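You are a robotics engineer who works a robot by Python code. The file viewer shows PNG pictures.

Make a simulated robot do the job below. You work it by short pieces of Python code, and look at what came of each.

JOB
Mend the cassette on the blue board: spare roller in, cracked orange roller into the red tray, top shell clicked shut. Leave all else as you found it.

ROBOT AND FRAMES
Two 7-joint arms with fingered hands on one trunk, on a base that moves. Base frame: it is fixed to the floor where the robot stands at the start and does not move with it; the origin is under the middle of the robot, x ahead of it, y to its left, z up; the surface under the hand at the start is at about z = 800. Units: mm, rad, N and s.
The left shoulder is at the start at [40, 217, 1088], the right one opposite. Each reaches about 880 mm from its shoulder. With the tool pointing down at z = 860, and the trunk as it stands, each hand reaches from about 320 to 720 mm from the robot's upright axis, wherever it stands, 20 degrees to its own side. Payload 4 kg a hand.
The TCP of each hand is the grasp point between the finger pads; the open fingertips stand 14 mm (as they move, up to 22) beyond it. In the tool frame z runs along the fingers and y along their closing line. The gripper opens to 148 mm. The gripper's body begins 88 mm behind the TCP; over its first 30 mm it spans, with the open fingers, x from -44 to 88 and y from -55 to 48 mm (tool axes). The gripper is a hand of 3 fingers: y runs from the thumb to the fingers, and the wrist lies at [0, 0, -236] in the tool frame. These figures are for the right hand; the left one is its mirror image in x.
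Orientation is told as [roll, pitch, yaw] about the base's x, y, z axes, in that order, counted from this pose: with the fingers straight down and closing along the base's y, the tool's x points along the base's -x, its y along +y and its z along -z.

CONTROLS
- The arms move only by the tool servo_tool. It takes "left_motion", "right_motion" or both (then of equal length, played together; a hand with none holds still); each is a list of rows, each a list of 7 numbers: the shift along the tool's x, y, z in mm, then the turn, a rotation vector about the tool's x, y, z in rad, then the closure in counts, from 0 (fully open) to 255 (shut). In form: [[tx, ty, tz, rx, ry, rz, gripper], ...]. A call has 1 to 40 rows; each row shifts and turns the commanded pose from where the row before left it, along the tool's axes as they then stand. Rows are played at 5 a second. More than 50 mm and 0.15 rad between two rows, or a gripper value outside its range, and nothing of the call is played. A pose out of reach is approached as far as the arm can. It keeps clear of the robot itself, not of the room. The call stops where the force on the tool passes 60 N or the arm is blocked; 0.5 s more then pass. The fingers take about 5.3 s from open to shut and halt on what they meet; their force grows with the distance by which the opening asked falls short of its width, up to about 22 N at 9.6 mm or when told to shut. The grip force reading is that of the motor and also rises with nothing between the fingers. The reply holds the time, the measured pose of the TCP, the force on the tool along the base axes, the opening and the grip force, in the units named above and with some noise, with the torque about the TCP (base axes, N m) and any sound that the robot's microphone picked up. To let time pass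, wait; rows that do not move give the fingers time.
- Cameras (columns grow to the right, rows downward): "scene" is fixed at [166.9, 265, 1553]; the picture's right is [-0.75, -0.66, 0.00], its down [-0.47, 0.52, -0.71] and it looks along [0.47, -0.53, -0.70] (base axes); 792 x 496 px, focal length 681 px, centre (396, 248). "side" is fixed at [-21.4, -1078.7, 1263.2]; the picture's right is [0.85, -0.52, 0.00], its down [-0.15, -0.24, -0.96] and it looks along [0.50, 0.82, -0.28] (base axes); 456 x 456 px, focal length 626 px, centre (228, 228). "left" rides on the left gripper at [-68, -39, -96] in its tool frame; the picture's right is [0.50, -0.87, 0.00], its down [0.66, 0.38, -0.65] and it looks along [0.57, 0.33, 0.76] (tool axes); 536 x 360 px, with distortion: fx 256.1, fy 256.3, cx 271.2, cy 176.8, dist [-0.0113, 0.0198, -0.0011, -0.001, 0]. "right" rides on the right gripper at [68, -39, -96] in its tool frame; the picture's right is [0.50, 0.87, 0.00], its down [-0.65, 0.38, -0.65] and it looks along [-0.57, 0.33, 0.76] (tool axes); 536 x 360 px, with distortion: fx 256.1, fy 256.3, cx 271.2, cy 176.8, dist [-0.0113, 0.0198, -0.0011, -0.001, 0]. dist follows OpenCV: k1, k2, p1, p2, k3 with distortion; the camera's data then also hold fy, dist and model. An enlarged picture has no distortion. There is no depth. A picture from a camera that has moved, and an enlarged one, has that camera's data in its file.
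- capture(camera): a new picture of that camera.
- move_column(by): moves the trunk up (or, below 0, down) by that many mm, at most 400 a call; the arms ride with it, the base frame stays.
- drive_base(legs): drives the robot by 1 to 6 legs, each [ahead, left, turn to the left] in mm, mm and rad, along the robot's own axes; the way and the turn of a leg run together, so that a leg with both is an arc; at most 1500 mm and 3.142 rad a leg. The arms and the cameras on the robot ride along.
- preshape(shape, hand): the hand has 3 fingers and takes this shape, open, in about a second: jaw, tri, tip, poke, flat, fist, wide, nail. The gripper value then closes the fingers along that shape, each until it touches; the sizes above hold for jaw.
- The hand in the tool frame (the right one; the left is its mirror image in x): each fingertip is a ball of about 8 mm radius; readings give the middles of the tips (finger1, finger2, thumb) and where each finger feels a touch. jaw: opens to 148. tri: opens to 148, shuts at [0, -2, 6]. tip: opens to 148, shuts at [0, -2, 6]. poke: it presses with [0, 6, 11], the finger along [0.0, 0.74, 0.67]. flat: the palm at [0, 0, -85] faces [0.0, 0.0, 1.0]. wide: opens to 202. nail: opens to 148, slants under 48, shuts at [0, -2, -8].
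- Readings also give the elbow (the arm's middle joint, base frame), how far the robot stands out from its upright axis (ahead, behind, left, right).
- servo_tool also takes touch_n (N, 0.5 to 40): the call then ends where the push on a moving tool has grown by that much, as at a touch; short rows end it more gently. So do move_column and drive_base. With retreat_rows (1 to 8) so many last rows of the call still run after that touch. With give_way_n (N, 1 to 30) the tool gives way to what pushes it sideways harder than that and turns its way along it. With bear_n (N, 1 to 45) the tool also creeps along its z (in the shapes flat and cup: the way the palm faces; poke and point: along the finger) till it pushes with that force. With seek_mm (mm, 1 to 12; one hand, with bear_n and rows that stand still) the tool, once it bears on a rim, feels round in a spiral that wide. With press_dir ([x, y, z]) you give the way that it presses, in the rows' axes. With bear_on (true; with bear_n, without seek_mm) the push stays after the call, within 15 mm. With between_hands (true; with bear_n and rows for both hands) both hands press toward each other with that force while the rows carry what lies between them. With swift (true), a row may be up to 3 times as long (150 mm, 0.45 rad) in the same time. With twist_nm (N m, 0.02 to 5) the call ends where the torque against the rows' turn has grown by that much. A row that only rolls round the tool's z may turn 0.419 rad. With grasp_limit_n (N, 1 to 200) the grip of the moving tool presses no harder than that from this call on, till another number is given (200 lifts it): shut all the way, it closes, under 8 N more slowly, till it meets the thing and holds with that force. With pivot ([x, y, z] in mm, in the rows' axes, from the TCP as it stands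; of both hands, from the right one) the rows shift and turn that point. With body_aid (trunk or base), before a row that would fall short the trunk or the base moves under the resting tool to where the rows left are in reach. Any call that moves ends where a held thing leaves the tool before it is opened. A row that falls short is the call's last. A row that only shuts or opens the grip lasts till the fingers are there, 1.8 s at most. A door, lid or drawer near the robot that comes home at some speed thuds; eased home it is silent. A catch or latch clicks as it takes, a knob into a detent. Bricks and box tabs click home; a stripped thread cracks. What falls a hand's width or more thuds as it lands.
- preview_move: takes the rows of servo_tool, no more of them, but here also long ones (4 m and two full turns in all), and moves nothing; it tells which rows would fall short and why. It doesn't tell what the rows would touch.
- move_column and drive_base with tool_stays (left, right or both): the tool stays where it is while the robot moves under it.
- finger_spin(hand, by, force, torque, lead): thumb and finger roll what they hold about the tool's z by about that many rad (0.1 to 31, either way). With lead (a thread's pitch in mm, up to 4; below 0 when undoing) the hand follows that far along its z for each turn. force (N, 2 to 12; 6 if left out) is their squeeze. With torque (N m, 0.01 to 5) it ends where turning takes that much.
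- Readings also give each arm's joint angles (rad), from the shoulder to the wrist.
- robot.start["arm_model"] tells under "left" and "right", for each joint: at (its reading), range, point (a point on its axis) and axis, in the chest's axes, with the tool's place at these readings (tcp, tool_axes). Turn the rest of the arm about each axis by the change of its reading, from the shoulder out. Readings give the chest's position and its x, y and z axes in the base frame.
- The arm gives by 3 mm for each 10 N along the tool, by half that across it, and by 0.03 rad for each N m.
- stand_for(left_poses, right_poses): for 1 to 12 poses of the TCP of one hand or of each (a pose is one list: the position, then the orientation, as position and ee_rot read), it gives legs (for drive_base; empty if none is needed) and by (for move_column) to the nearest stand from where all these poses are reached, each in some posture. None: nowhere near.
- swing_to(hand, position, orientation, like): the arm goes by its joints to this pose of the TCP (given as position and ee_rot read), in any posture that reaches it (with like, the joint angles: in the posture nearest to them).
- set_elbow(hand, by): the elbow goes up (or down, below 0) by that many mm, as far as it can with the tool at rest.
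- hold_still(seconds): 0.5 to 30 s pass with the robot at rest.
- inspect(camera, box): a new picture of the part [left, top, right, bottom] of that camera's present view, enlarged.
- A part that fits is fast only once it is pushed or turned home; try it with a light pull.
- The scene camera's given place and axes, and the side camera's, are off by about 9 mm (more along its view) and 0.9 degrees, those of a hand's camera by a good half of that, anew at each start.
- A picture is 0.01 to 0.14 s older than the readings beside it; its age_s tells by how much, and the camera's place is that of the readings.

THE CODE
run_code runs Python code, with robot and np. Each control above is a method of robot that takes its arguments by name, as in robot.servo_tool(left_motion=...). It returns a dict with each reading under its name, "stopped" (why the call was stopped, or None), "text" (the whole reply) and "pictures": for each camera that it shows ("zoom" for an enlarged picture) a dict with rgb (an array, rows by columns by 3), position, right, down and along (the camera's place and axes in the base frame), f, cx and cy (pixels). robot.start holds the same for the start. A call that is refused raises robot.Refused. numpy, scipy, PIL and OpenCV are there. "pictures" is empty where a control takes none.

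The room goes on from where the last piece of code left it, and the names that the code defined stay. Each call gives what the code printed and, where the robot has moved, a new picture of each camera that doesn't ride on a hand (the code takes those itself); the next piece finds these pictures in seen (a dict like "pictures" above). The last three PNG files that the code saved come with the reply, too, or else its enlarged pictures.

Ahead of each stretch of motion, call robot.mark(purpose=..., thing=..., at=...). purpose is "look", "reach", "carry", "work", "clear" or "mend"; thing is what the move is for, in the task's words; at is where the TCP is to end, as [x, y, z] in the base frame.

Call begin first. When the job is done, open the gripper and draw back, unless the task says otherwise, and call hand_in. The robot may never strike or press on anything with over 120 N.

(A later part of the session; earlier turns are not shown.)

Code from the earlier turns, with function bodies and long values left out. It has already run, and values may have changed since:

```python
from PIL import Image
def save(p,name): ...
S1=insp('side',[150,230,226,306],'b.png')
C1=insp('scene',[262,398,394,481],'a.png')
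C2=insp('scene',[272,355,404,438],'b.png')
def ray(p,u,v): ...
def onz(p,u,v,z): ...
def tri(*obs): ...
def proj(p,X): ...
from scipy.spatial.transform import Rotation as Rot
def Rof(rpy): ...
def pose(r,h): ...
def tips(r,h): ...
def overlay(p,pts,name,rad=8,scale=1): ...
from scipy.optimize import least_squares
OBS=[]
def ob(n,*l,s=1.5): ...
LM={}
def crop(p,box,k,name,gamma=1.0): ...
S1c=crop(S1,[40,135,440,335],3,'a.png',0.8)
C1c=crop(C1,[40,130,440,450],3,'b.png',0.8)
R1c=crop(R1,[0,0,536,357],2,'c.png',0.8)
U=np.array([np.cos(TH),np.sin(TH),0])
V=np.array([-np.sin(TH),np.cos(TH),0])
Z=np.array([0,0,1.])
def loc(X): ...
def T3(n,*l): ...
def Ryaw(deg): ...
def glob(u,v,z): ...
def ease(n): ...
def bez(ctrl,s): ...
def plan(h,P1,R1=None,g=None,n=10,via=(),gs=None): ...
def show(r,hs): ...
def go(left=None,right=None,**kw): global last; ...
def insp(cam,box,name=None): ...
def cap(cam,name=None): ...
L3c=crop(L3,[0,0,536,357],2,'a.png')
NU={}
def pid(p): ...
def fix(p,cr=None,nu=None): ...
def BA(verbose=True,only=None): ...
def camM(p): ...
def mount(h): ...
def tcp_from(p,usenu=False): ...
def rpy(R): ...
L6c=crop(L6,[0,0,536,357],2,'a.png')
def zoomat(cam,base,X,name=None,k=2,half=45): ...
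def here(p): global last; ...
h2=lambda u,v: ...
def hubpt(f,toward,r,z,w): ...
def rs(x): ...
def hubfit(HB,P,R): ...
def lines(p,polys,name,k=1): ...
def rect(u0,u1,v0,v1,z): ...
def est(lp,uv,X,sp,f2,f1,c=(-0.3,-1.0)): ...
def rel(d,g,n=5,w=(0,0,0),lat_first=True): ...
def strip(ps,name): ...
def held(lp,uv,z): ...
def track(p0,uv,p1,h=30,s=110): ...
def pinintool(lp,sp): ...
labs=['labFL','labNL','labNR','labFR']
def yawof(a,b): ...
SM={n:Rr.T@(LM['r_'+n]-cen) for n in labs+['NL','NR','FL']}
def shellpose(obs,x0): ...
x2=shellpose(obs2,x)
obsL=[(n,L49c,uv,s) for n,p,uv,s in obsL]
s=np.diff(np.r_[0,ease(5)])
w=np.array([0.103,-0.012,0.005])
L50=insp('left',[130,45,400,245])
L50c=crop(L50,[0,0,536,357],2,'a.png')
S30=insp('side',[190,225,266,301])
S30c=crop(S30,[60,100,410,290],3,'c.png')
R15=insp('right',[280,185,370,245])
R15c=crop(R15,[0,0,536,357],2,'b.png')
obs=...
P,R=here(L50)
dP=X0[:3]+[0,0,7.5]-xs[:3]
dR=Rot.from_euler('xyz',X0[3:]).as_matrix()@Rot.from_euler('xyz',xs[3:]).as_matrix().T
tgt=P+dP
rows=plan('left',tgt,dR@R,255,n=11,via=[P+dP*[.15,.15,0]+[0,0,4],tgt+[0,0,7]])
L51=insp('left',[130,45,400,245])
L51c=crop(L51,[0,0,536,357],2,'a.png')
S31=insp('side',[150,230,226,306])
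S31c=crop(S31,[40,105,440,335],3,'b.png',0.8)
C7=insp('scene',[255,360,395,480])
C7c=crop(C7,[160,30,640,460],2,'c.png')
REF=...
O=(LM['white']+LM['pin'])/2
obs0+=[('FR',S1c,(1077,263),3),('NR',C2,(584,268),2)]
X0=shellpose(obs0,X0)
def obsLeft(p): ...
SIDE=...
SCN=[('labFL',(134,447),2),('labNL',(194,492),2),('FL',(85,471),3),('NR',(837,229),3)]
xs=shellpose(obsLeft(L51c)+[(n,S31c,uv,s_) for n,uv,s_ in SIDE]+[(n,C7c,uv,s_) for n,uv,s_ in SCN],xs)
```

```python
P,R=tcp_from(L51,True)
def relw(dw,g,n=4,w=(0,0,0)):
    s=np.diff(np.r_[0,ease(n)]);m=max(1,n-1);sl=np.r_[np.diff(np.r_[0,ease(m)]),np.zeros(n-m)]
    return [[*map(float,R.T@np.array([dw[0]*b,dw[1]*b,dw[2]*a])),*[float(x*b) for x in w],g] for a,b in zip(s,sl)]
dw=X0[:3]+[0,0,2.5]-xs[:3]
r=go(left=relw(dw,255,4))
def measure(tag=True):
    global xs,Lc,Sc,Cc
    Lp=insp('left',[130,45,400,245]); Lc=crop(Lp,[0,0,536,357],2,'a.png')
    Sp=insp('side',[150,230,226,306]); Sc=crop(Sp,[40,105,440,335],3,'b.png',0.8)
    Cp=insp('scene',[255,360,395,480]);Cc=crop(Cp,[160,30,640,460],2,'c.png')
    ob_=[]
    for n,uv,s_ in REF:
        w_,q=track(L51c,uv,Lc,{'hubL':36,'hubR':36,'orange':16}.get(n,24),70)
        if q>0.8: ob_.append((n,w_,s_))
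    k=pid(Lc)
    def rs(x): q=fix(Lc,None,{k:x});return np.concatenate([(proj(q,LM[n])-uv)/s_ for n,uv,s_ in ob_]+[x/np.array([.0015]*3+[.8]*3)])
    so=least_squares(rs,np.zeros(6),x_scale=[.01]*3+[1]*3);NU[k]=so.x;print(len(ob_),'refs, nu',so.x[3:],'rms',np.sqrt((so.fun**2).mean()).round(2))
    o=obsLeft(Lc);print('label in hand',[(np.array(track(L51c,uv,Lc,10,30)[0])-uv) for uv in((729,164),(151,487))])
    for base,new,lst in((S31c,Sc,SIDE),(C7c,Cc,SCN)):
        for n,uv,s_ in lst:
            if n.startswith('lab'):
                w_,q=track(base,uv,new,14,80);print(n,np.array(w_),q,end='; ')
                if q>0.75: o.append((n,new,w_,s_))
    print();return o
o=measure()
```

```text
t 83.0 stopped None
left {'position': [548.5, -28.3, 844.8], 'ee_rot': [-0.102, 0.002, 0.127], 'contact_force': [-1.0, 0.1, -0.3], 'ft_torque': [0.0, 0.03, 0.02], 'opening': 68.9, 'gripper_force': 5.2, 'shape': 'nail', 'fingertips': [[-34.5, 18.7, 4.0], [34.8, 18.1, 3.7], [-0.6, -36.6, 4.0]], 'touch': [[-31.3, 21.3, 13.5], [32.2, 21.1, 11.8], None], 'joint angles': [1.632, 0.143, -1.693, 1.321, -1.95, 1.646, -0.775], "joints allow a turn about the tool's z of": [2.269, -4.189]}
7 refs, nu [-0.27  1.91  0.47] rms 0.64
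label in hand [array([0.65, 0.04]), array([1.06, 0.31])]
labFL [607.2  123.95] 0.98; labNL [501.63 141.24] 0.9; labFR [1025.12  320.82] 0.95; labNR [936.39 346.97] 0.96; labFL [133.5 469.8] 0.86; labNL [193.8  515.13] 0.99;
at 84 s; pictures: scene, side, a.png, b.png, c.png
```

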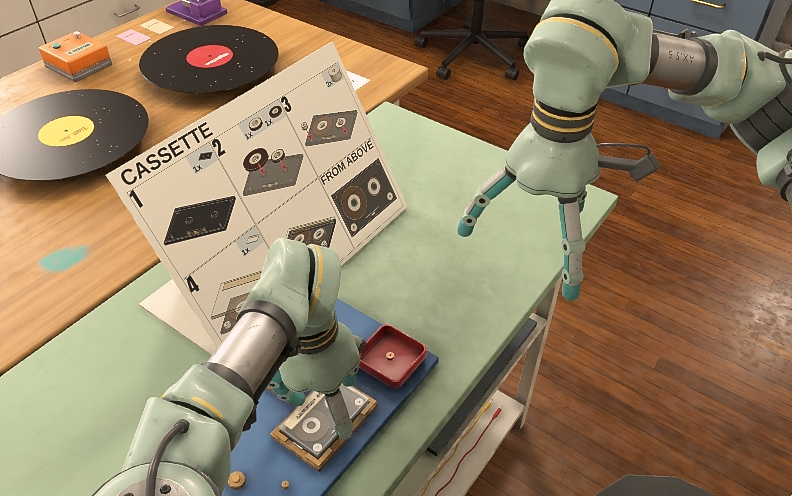

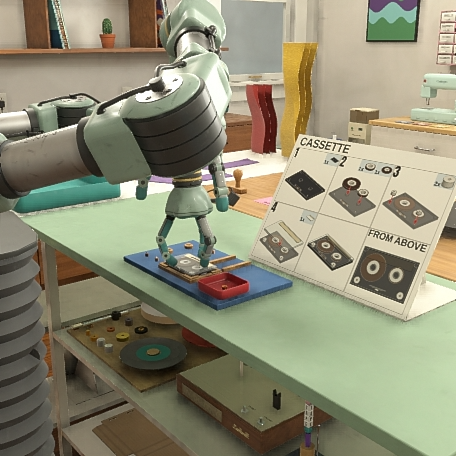

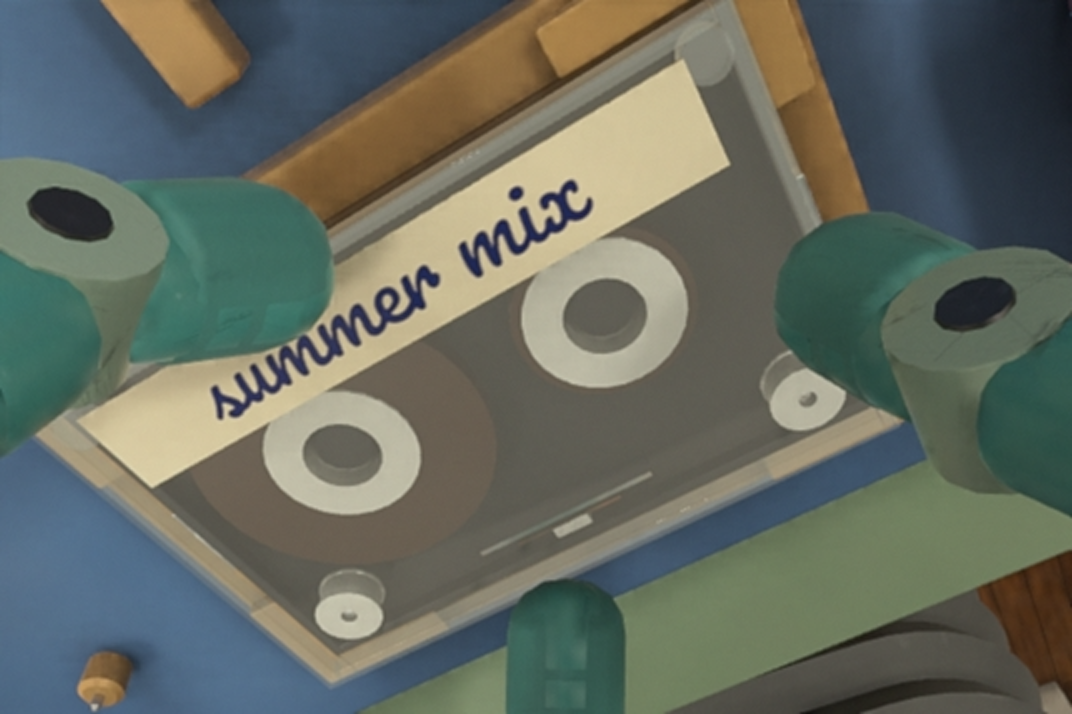

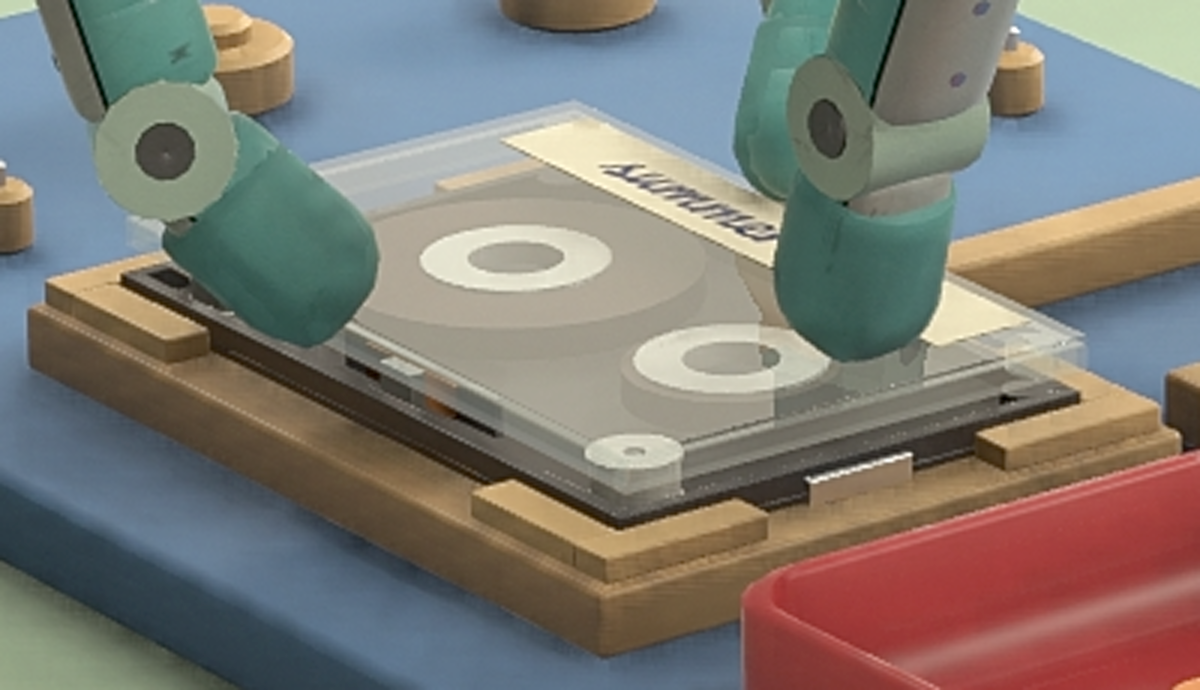

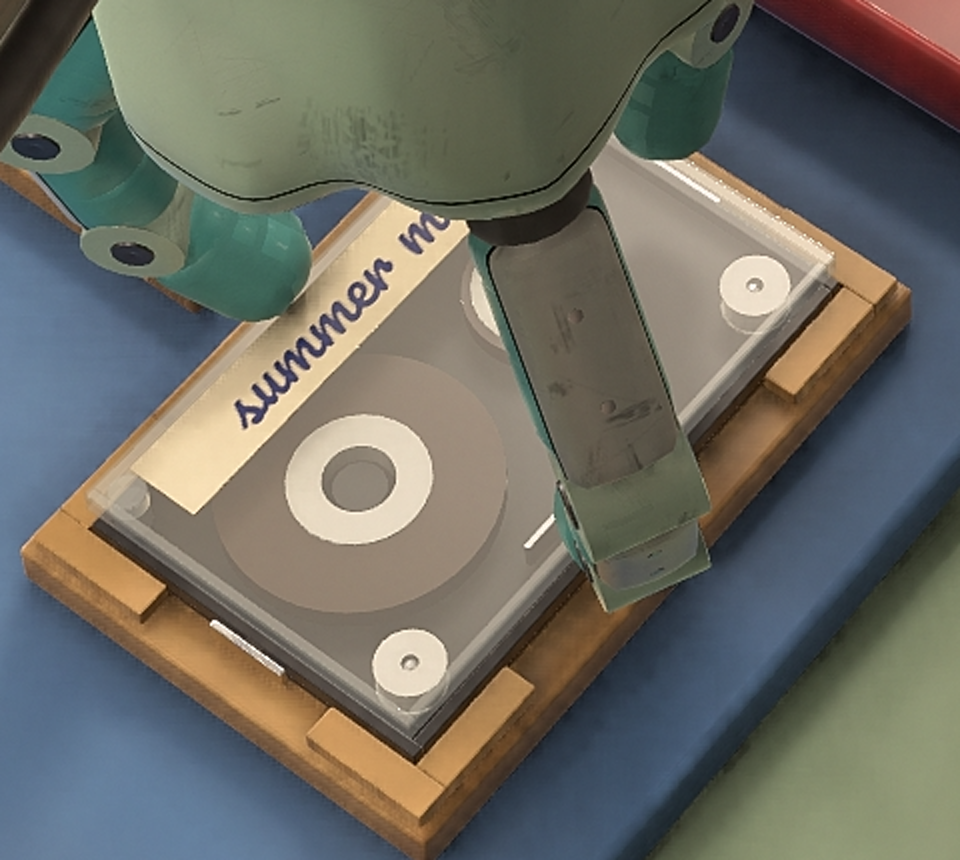

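```python
o=[e for e in o if not(e[0]=='labFL' and e[1] is Sc)]+[('labFL',Sc,(591,118),3),('FL',Sc,(576,101),3),('FR',Sc,(1084,334),3),('NR',Cc,(834,256),3),('FL',Cc,(86,494),3)]
xs=shellpose(o,xs)
print('delta local',loc(xs[:3])-loc(X0[:3]),np.degrees(xs[3:]-X0[3:]))
Rm0=Rot.from_euler('xyz',X0[3:]).as_matrix();dz_=xs[2]-X0[2]
for n,p,uv,s_ in o: print(n,p['cam'],np.array(uv)-proj(fix(p),X0[:3]+[0,0,dz_]+Rm0@SM[n]))
print('seated residuals');
for n,p,uv,s_ in obs0:
    if p['cam']!='right': print(n,p['cam'],np.array(uv)-proj(fix(p),X0[:3]+Rm0@SM[n]))
```

```text
shell [ 22.93  -0.19 832.01] [0.44 0.61 6.74] rms 0.86
delta local [ 0.75 -0.08  2.56] [ 0.44  0.3  -0.06]
labFL left [-2.89 -4.75]
labNL left [-4.26 -3.3 ]
labNR left [-4.96 -6.43]
labFR left [-3.96 -7.58]
NR left [ 1.82 -3.12]
NL left [-2.76  0.1 ]
labNL side [ 8.6  -1.84]
labFR side [1.78 2.63]
labNR side [4.63 4.86]
labFL scene [ 1.42 -6.1 ]
labNL scene [-3.32 -4.81]
labFL side [ 8.99 -4.32]
FL side [ 7.23 -5.63]
FR side [5.78 0.25]
NR scene [-7.65 -1.1 ]
FL scene [-3.3  -4.76]
seated residuals
labFL side [3.57 0.23]
labFL scene [ 1.09 -3.84]
labNL side [3.51 2.36]
labNL scene [-0.7   1.71]
labFR side [-3.53  0.43]
labFR scene [1.06 1.41]
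labNR side [-0.99  1.39]
labNR scene [-1.05  1.55]
labNL left [-0.61 -0.54]
labFR left [-1.24 -0.08]
labNR left [-0.56  2.87]
labNL left [ 1.71 -0.29]
labFL left [-0.36 -0.65]
labFR left [-1.21  0.61]
labNR left [-1.2   0.36]
NL side [2.77 0.56]
FL side [ 1.8  -0.99]
NR side [ 3.99 -2.95]
NL scene [ 11.94 -11.75]
FL scene [-3.35 -0.39]
FR side [-1.37 -2.19]
NR scene [-1.35  2.45]
at 84 s; pictures: none, as the robot has not moved
```

```python
steps=[-0.65*U+0.05*V-0.3*Z]+[-d*Z for d in(0.5,0.6,0.6,0.5,0.5,0.4)]
rows=[[*map(float,R.T@s_),0,0,0,255] for s_ in steps]
r=go(left=rows,touch_n=3)
o=measure()
o=[e for e in o if not(e[0]=='labFL' and e[1] is Sc)]
xs=shellpose(o,xs)
print('delta local',loc(xs[:3])-loc(X0[:3]),np.degrees(xs[3:]-X0[3:]))
```

```text
t 88.2 stopped None
left {'position': [548.6, -28.1, 841.2], 'ee_rot': [-0.102, 0.002, 0.127], 'contact_force': [0.4, 0.6, 1.0], 'ft_torque': [0.05, 0.03, 0.0], 'opening': 68.9, 'gripper_force': 5.0, 'shape': 'nail', 'fingertips': [[-34.6, 16.9, 3.8], [34.8, 18.1, 3.7], [-0.6, -36.6, 4.0]], 'touch': [[-32.2, 20.3, 12.3], [32.2, 20.9, 12.1], None], 'joint angles': [1.628, 0.147, -1.695, 1.325, -1.951, 1.642, -0.771], "joints allow a turn about the tool's z of": [2.269, -4.189]}
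5 refs, nu [0.04 0.82 0.22] rms 0.37
label in hand [array([4.76, 3.69]), array([ 2.19, -2.95])]
labFL [602.64 148.3 ] 0.98; labNL [497.8  165.63] 0.88; labFR [1015.92  339.72] 0.92; labNR [933.12 367.96] 0.95; labFL [137.79 485.01] 0.82; labNL [198.05 530.02] 1.0; 
shell [ 22.3    0.38 829.37] [0.27 0.89 6.78] rms 1.16
delta local [ 0.12  0.49 -0.07] [ 0.28  0.58 -0.02]
at 90 s; pictures: scene, side, a.png, b.png, c.png
```

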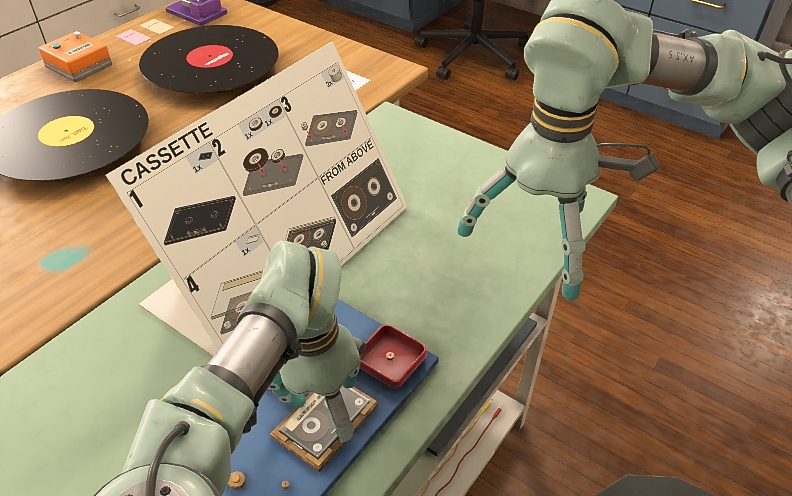

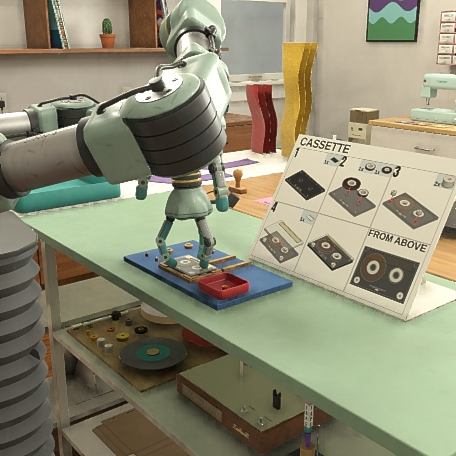

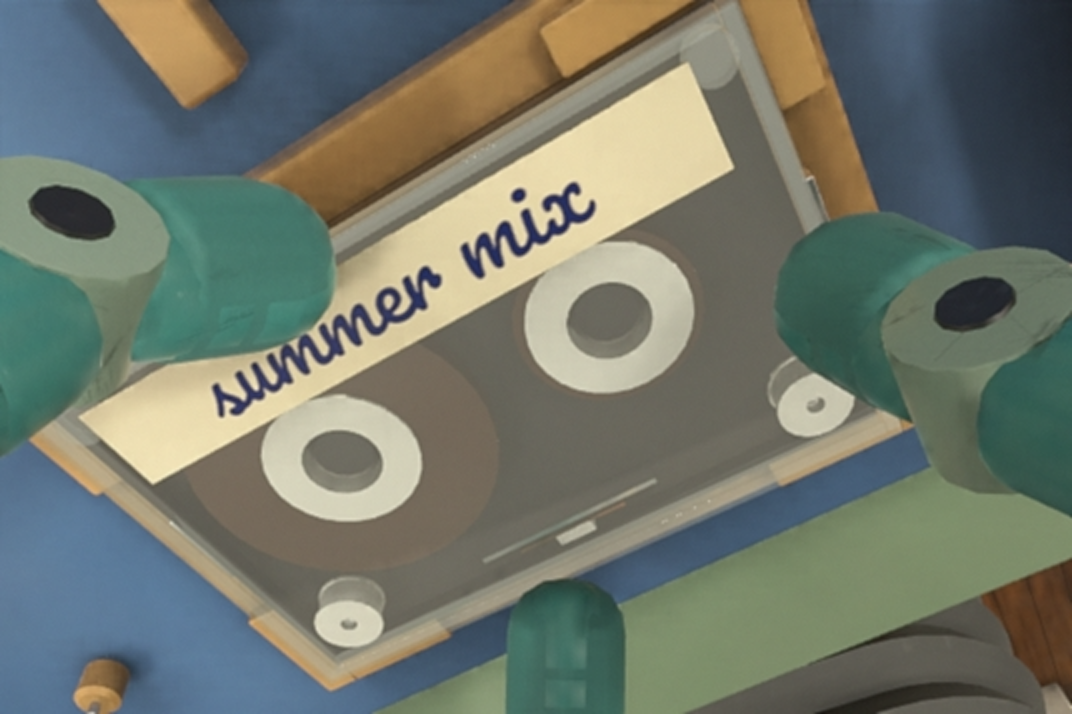

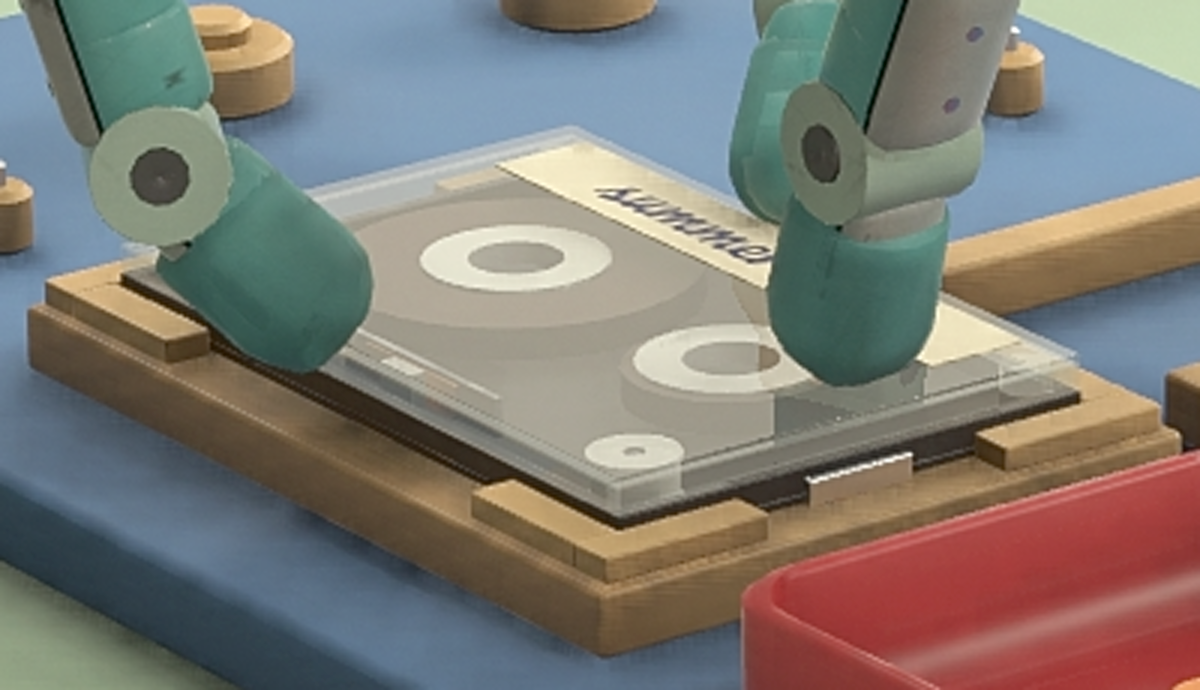

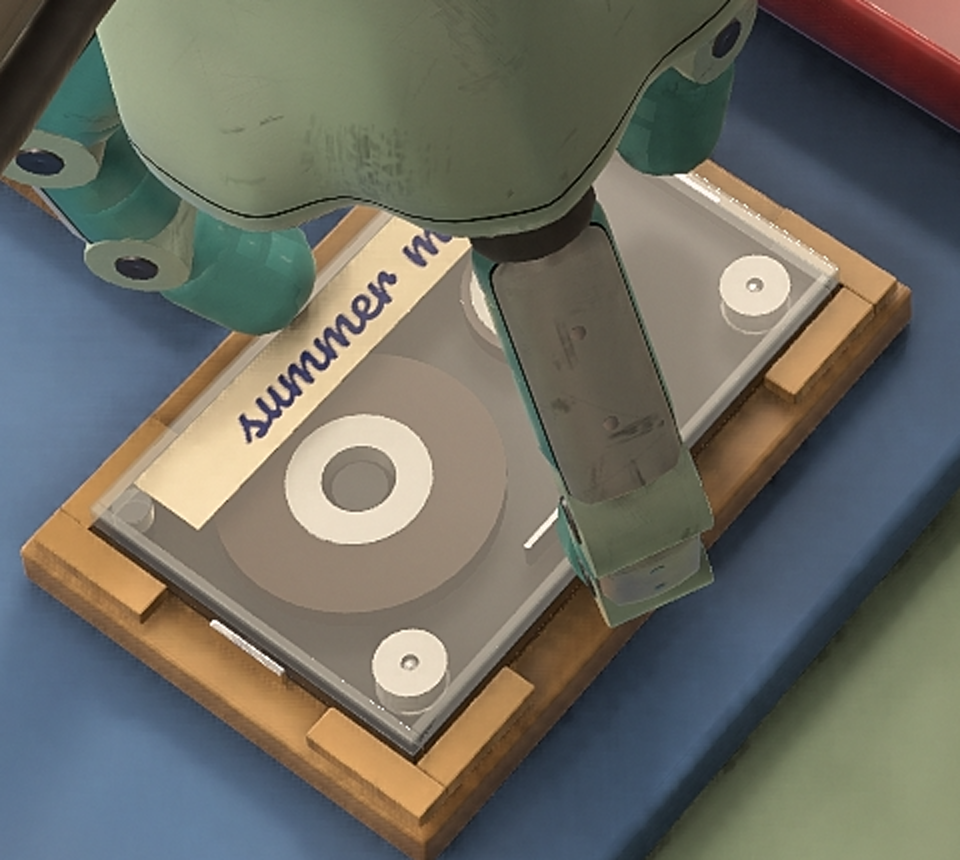

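```python
Sprev,Cprev,Lprev=Sc,Cc,Lc
robot.mark(purpose='work',thing='top shell',at=[547,-29,838])
rows=[[*map(float,R.T@(-0.7*Z)),0,0,0,255] for _ in range(8)]
r=go(left=rows,touch_n=15)
o=measure()
```

```text
t 91.5 stopped None
left {'position': [547.7, -27.7, 840.4], 'ee_rot': [-0.1, -0.001, 0.126], 'contact_force': [0.0, 0.2, 7.4], 'ft_torque': [0.17, 0.03, 0.01], 'opening': 68.6, 'gripper_force': 5.4, 'shape': 'nail', 'fingertips': [[-34.6, 16.9, 3.8], [35.3, 16.7, 2.8], [-0.6, -36.6, 4.0]], 'touch': [[-31.7, 19.0, 12.4], [32.3, 20.2, 11.1], None], 'joint angles': [1.627, 0.147, -1.696, 1.325, -1.955, 1.639, -0.77], "joints allow a turn about the tool's z of": [2.269, -4.189]}
6 refs, nu [ 1.05 -0.45  0.14] rms 0.45
label in hand [array([14.23,  1.78]), array([ 6.8, -0.1])]
labFL [600.87 148.1 ] 0.98; labNL [496.02 165.94] 0.91; labFR [1015.32  338.86] 0.92; labNR [932.62 367.34] 0.96; labFL [136.78 485.45] 0.8; labNL [198.08 530.5 ] 0.98;
at 93 s; pictures: scene, side, a.png, b.png, c.png
```

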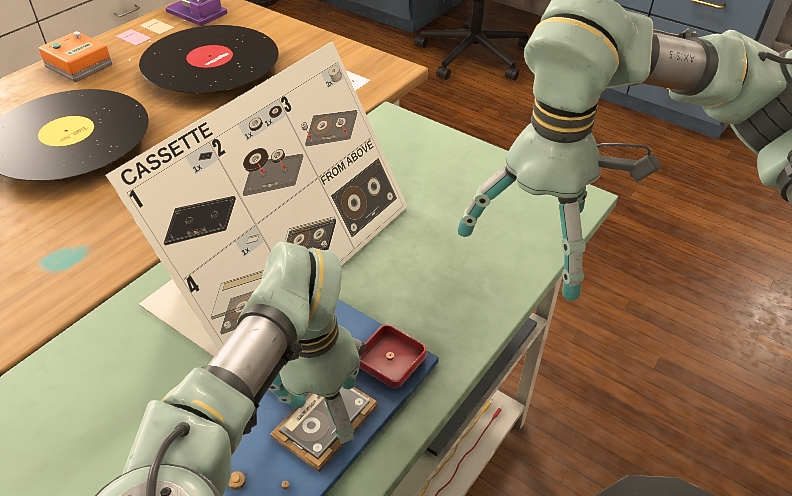

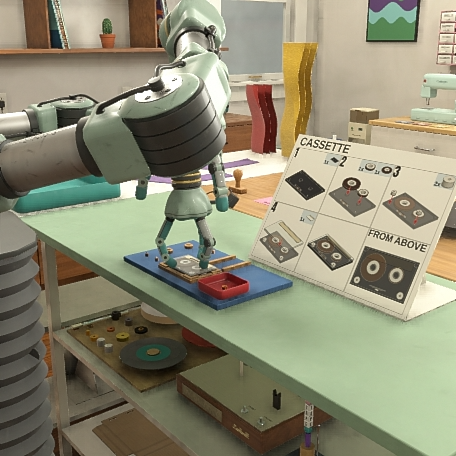

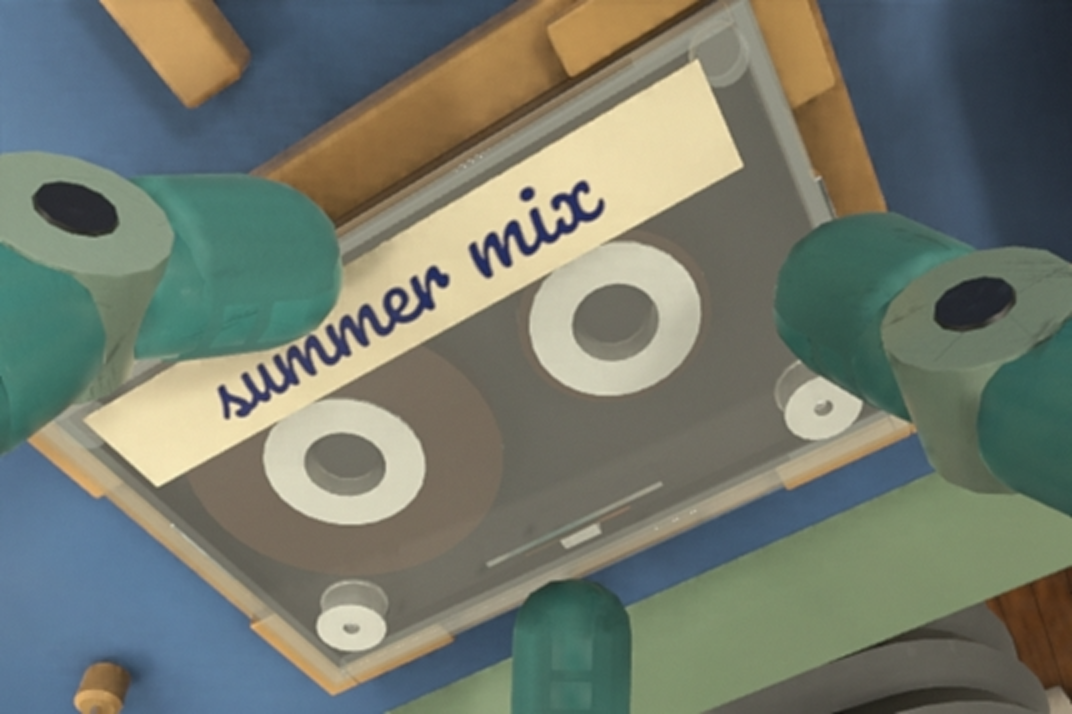

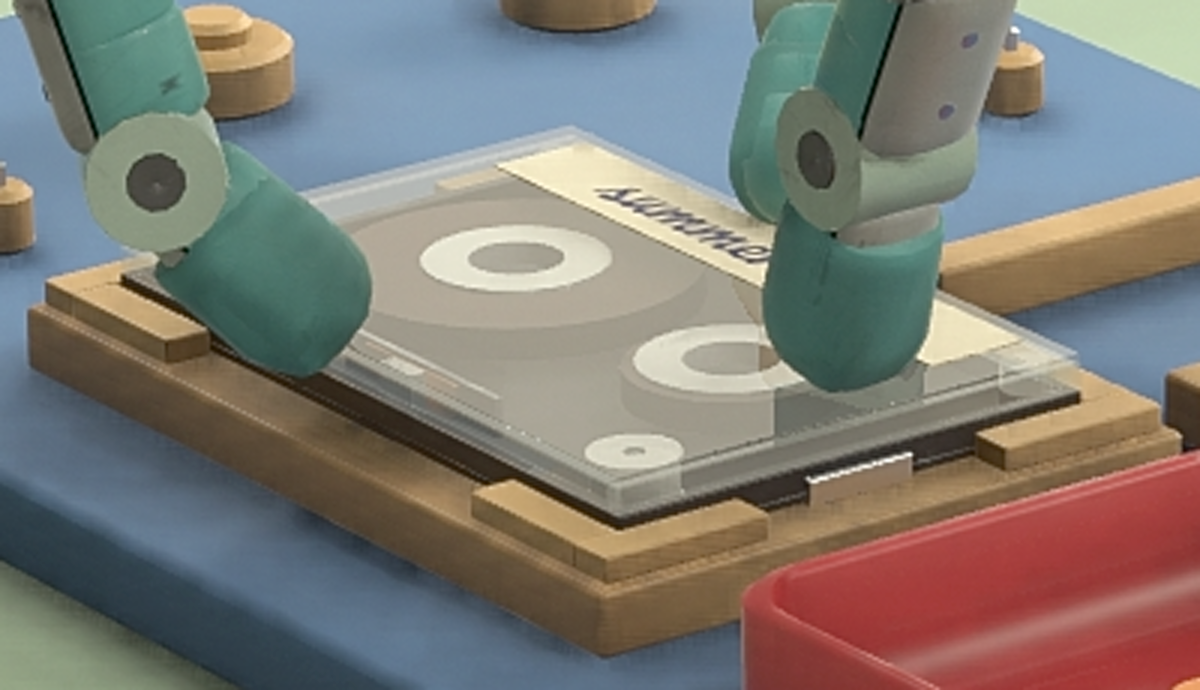

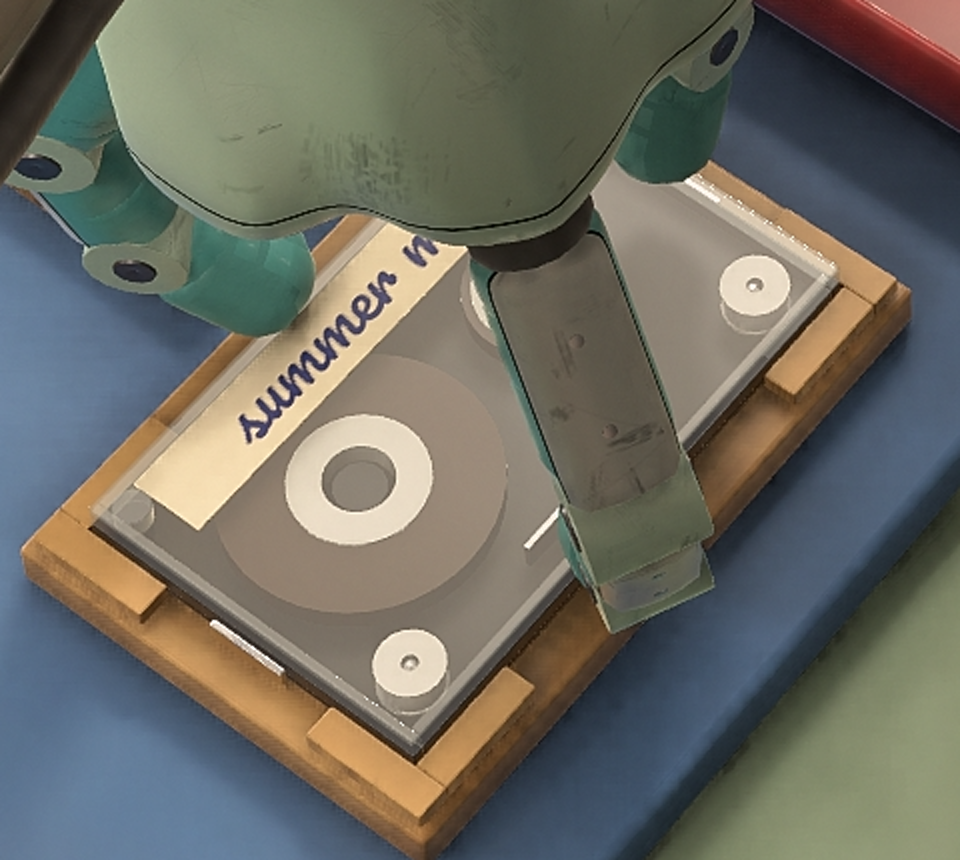

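```python
r=go(left=[[0,0,0,0,0,0,255]]*6,bear_n=16)
o=measure()
```

```text
t 96.2 stopped None
left {'position': [548.9, -28.4, 839.4], 'ee_rot': [-0.098, 0.001, 0.127], 'contact_force': [-0.7, 2.2, 15.8], 'mean force': [-0.58, 2.15, 13.55], 'ft_torque': [0.29, 0.08, -0.02], 'opening': 68.1, 'gripper_force': 5.4, 'shape': 'nail', 'fingertips': [[-35.1, 17.4, 3.4], [35.3, 16.7, 2.8], [-0.6, -36.6, 4.0]], 'touch': [[-30.9, 18.7, 9.3], [32.1, 19.0, 9.8], None], 'joint angles': [1.625, 0.14, -1.7, 1.314, -1.955, 1.641, -0.773], "joints allow a turn about the tool's z of": [2.269, -4.189]}
6 refs, nu [-0.16  1.03 -0.42] rms 0.48
label in hand [array([15.39,  8.72]), array([4.11, 5.35])]
labFL [595.96 145.99] 0.98; labNL [496.08 166.02] 0.9; labFR [1015.63  339.01] 0.92; labNR [898.89 286.4 ] 0.83; labFL [137.42 485.58] 0.81; labNL [198.18 530.47] 0.98;
at 97 s; pictures: scene, side, a.png, b.png, c.png
```

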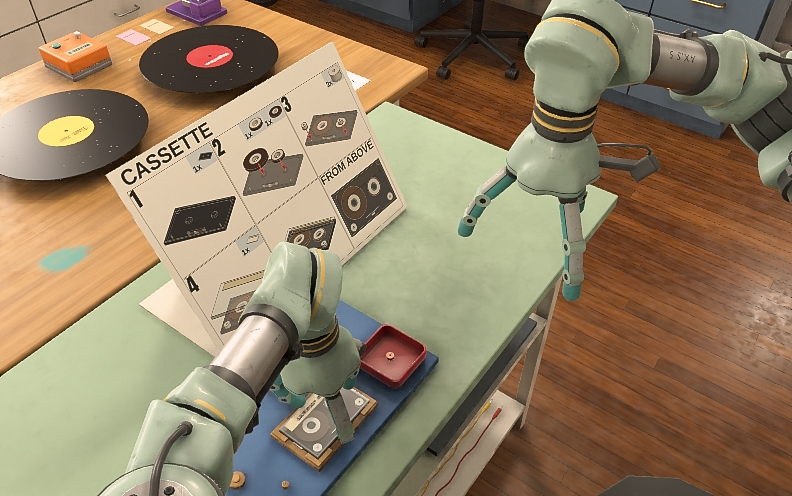

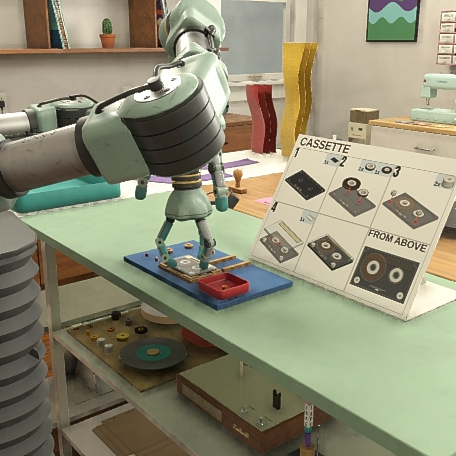

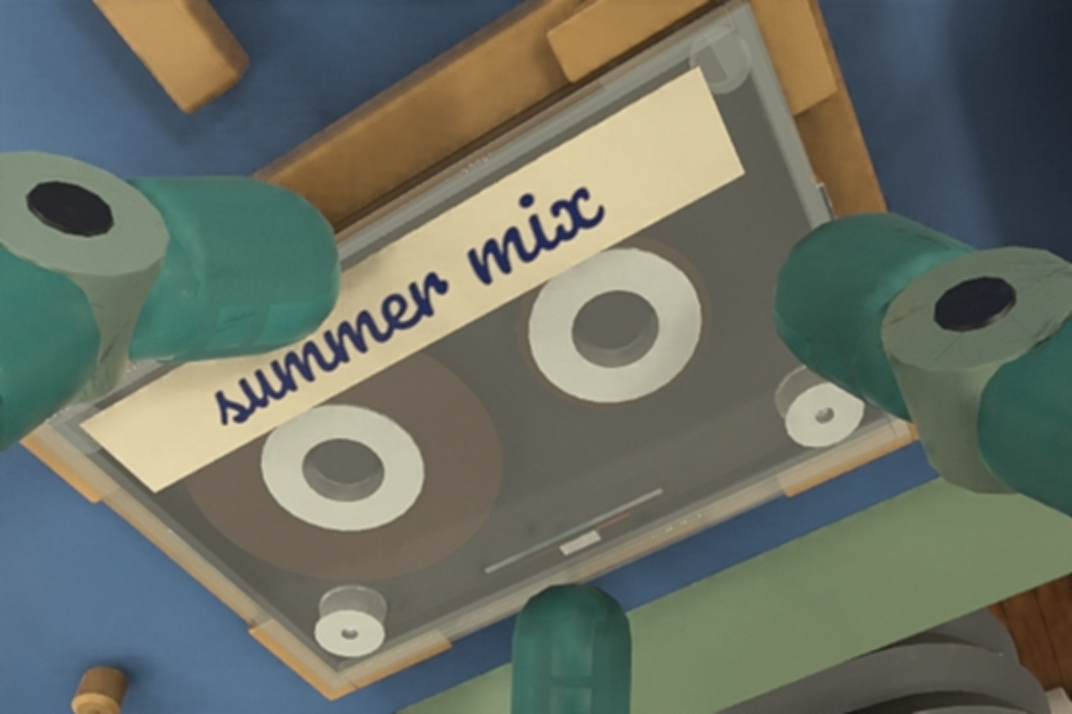

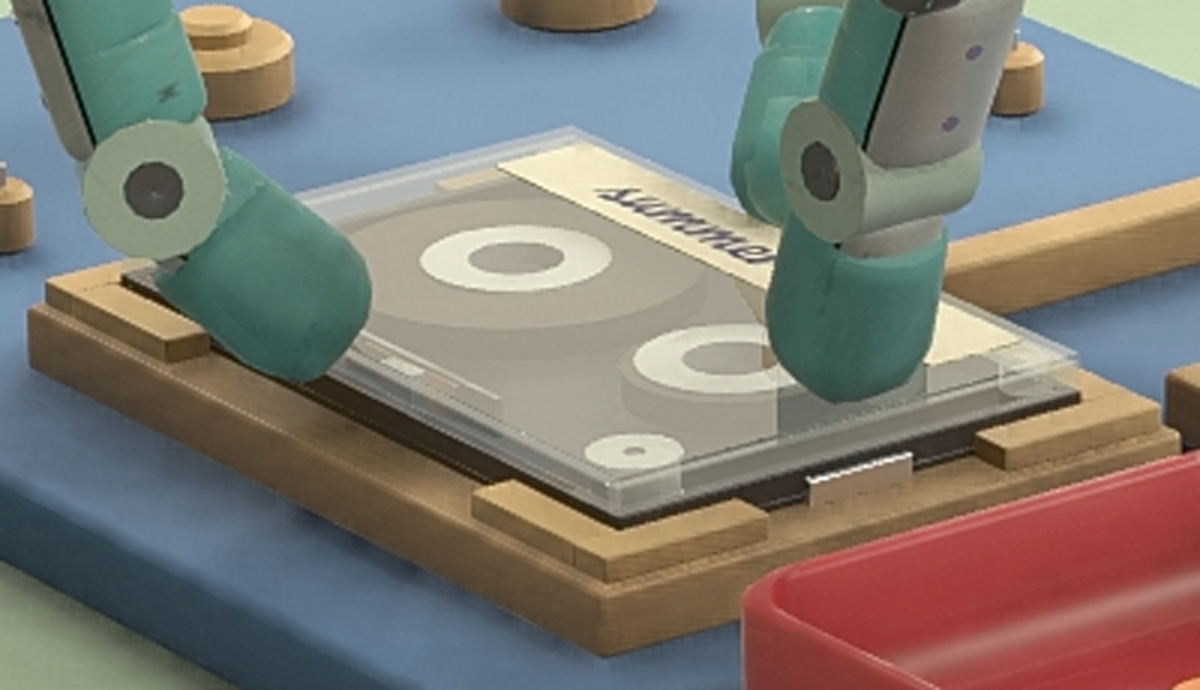

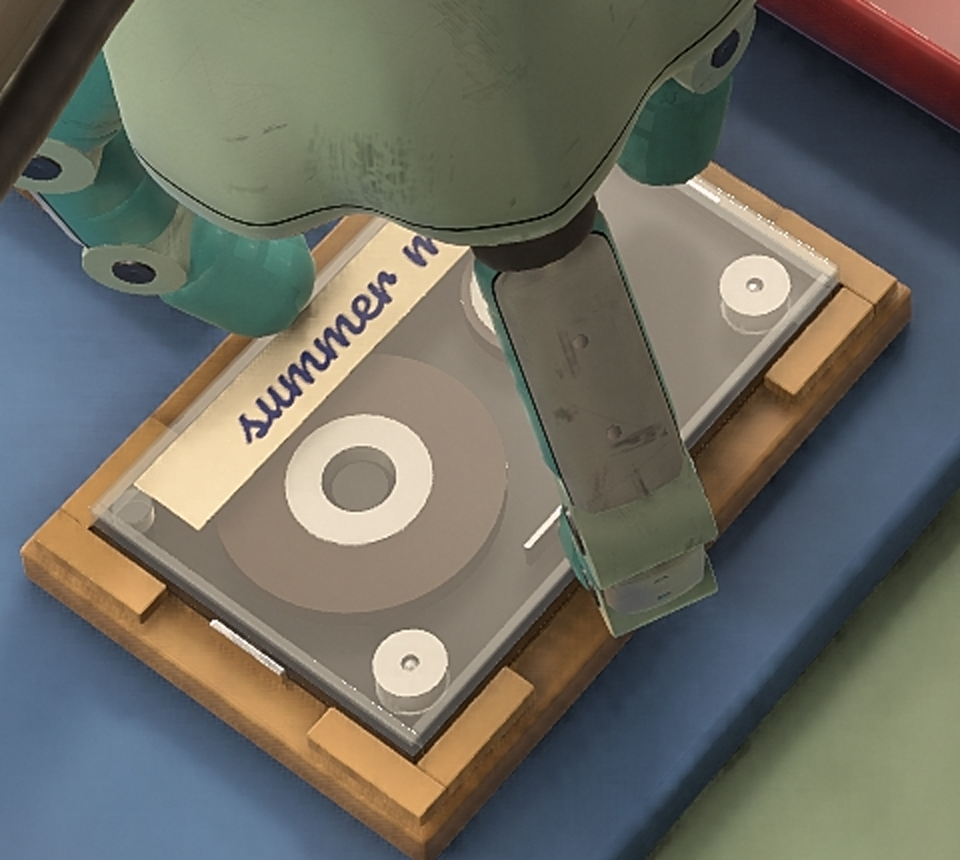

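```python
Sn=insp('side',[150,230,226,306])
def cc(p,box,k=10): return crop(p,box,k,None,0.7)['rgb']
row1=np.hstack([cc(S1,[225,250,275,290],8),cc(Sn,[225,250,275,290],8),cc(S31,[225,235,275,285],8)[:320]])
row2=np.hstack([cc(S1,[360,210,410,250],8),cc(Sn,[360,210,410,250],8),cc(S31,[360,195,410,245],8)[:320]])
row3=np.hstack([cc(S1,[70,175,120,215],8),cc(Sn,[70,175,120,215],8),cc(S31,[225,250,275,290],8)])
Image.fromarray(np.vstack([row1,row2,row3])).save('a.png')
Cn=insp('scene',[262,398,394,481]);Cn2=insp('scene',[272,355,404,438])
row1=np.hstack([cc(C1,[90,150,190,230],4),cc(C1,[290,300,390,380],4),cc(C2,[520,230,620,310],4)])
row2=np.hstack([cc(Cn,[90,150,190,230],4),cc(Cn,[290,300,390,380],4),cc(Cn2,[520,230,620,310],4)])
Image.fromarray(np.vstack([row1,row2])).save('b.png')
Ln=insp('left',[275,35,365,95]);_=crop(Ln,[0,0,536,357],2,'c.png')
```

```text
at 101 s; pictures: a.png, b.png, c.png
```

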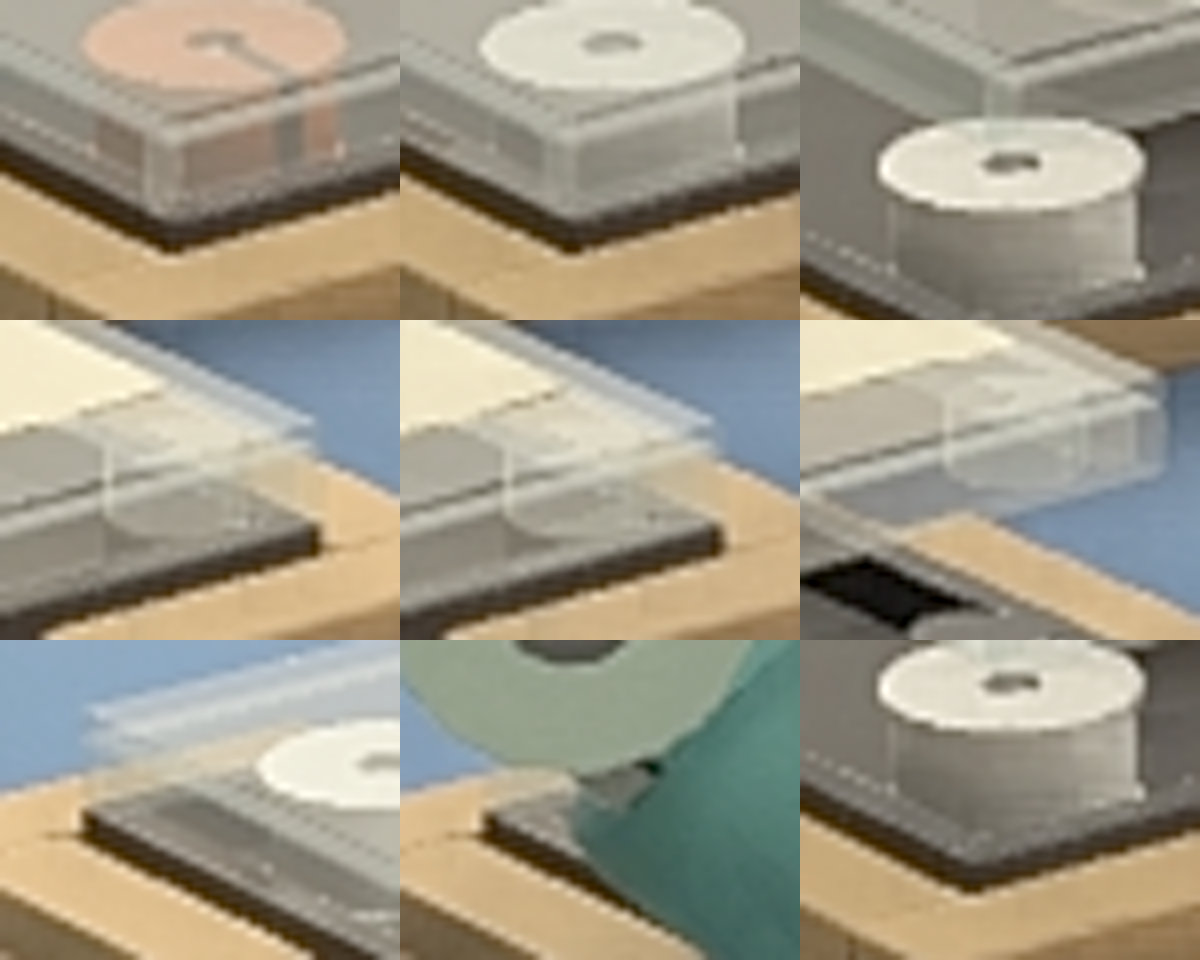

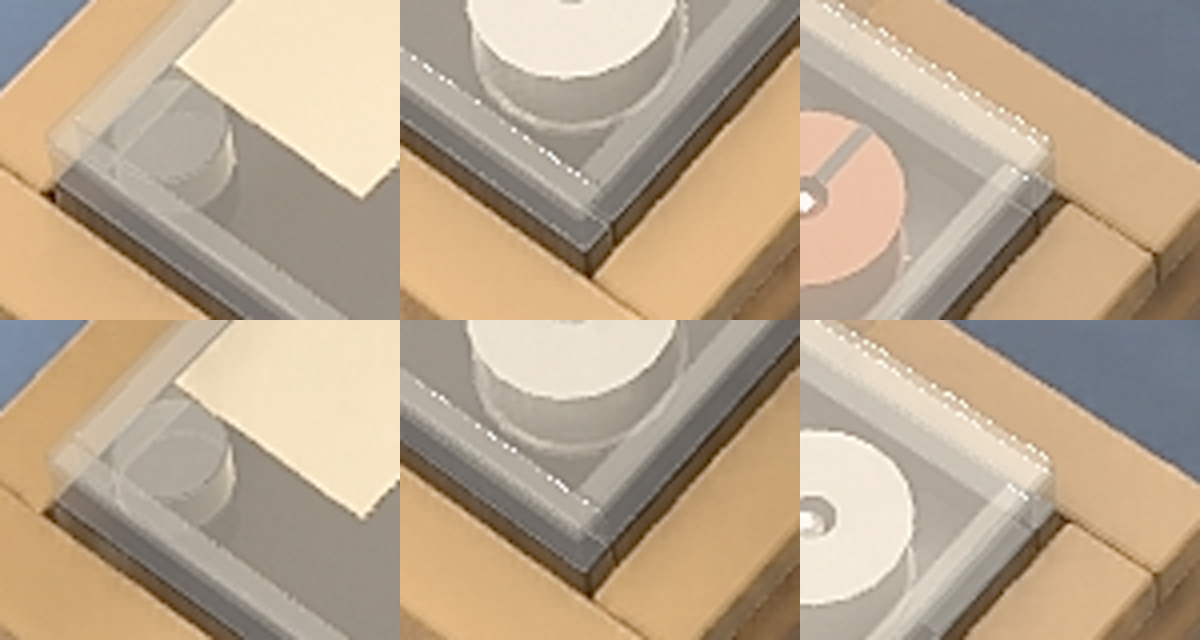

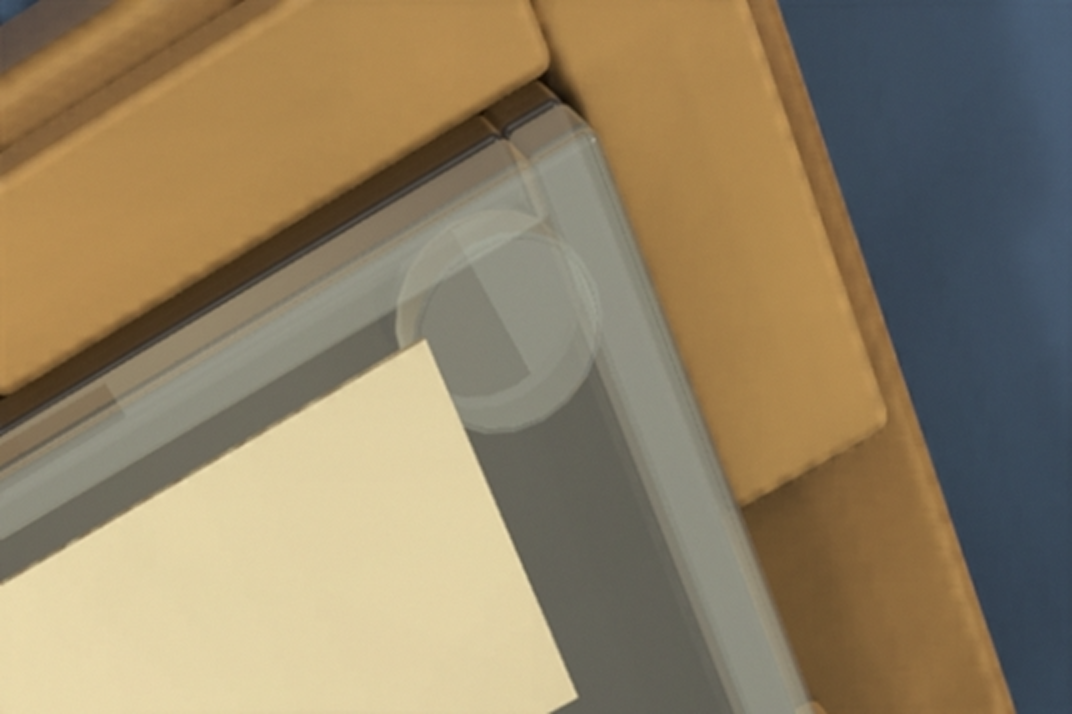

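```python
r=go(left=[[0,0,0,0,0,0,255]]*6,bear_n=26)
print([l for l in r['text'].split('\n') if not l.startswith(('left','right'))])
rr=robot.capture(camera='left');print(rr['text'])
o=measure()
```

```text
t 104.0 stopped None
left {'position': [548.6, -28.5, 837.8], 'ee_rot': [-0.094, -0.002, 0.128], 'contact_force': [-0.6, 3.6, 25.0], 'mean force': [-1.11, 3.36, 22.42], 'ft_torque': [0.49, 0.12, 0.0], 'opening': 67.6, 'gripper_force': 5.1, 'shape': 'nail', 'fingertips': [[-34.0, 17.3, 2.0], [35.9, 17.0, 2.3], [-0.6, -36.6, 4.0]], 'touch': [[-30.6, 17.8, 8.8], [31.7, 19.1, 8.9], None], 'joint angles': [1.623, 0.136, -1.703, 1.306, -1.955, 1.639, -0.777], "joints allow a turn about the tool's z of": [2.269, -4.189]}
['clock: 104.0', 'trunk travel left (down, up): [-256.0, 249.0]', 'robot x, y, heading: [-3.1, -1.9, 0.003]', 'stands out: [646.0, 276.0, 304.0, 546.0]', 'chest position: [2.3, -1.6, 1086.2]', 'chest axes: [[1.0, 0.0, -0.0018], [0.0, 1.0, 0.0008], [0.0018, -0.0008, 1.0]]']
taken
6 refs, nu [ 0.42  0.34 -0.39] rms 0.35
label in hand [array([19.83, 15.85]), array([ 4.13, 11.63])]
labFL [588.92 143.13] 0.99; labNL [495.85 166.24] 0.88; labFR [1016.21  338.8 ] 0.91; labNR [886.4  284.31] 0.83; labFL [138.4  484.65] 0.83; labNL [198.53 530.03] 0.99;
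at 106 s; pictures: scene, side, a.png, b.png, c.png
```

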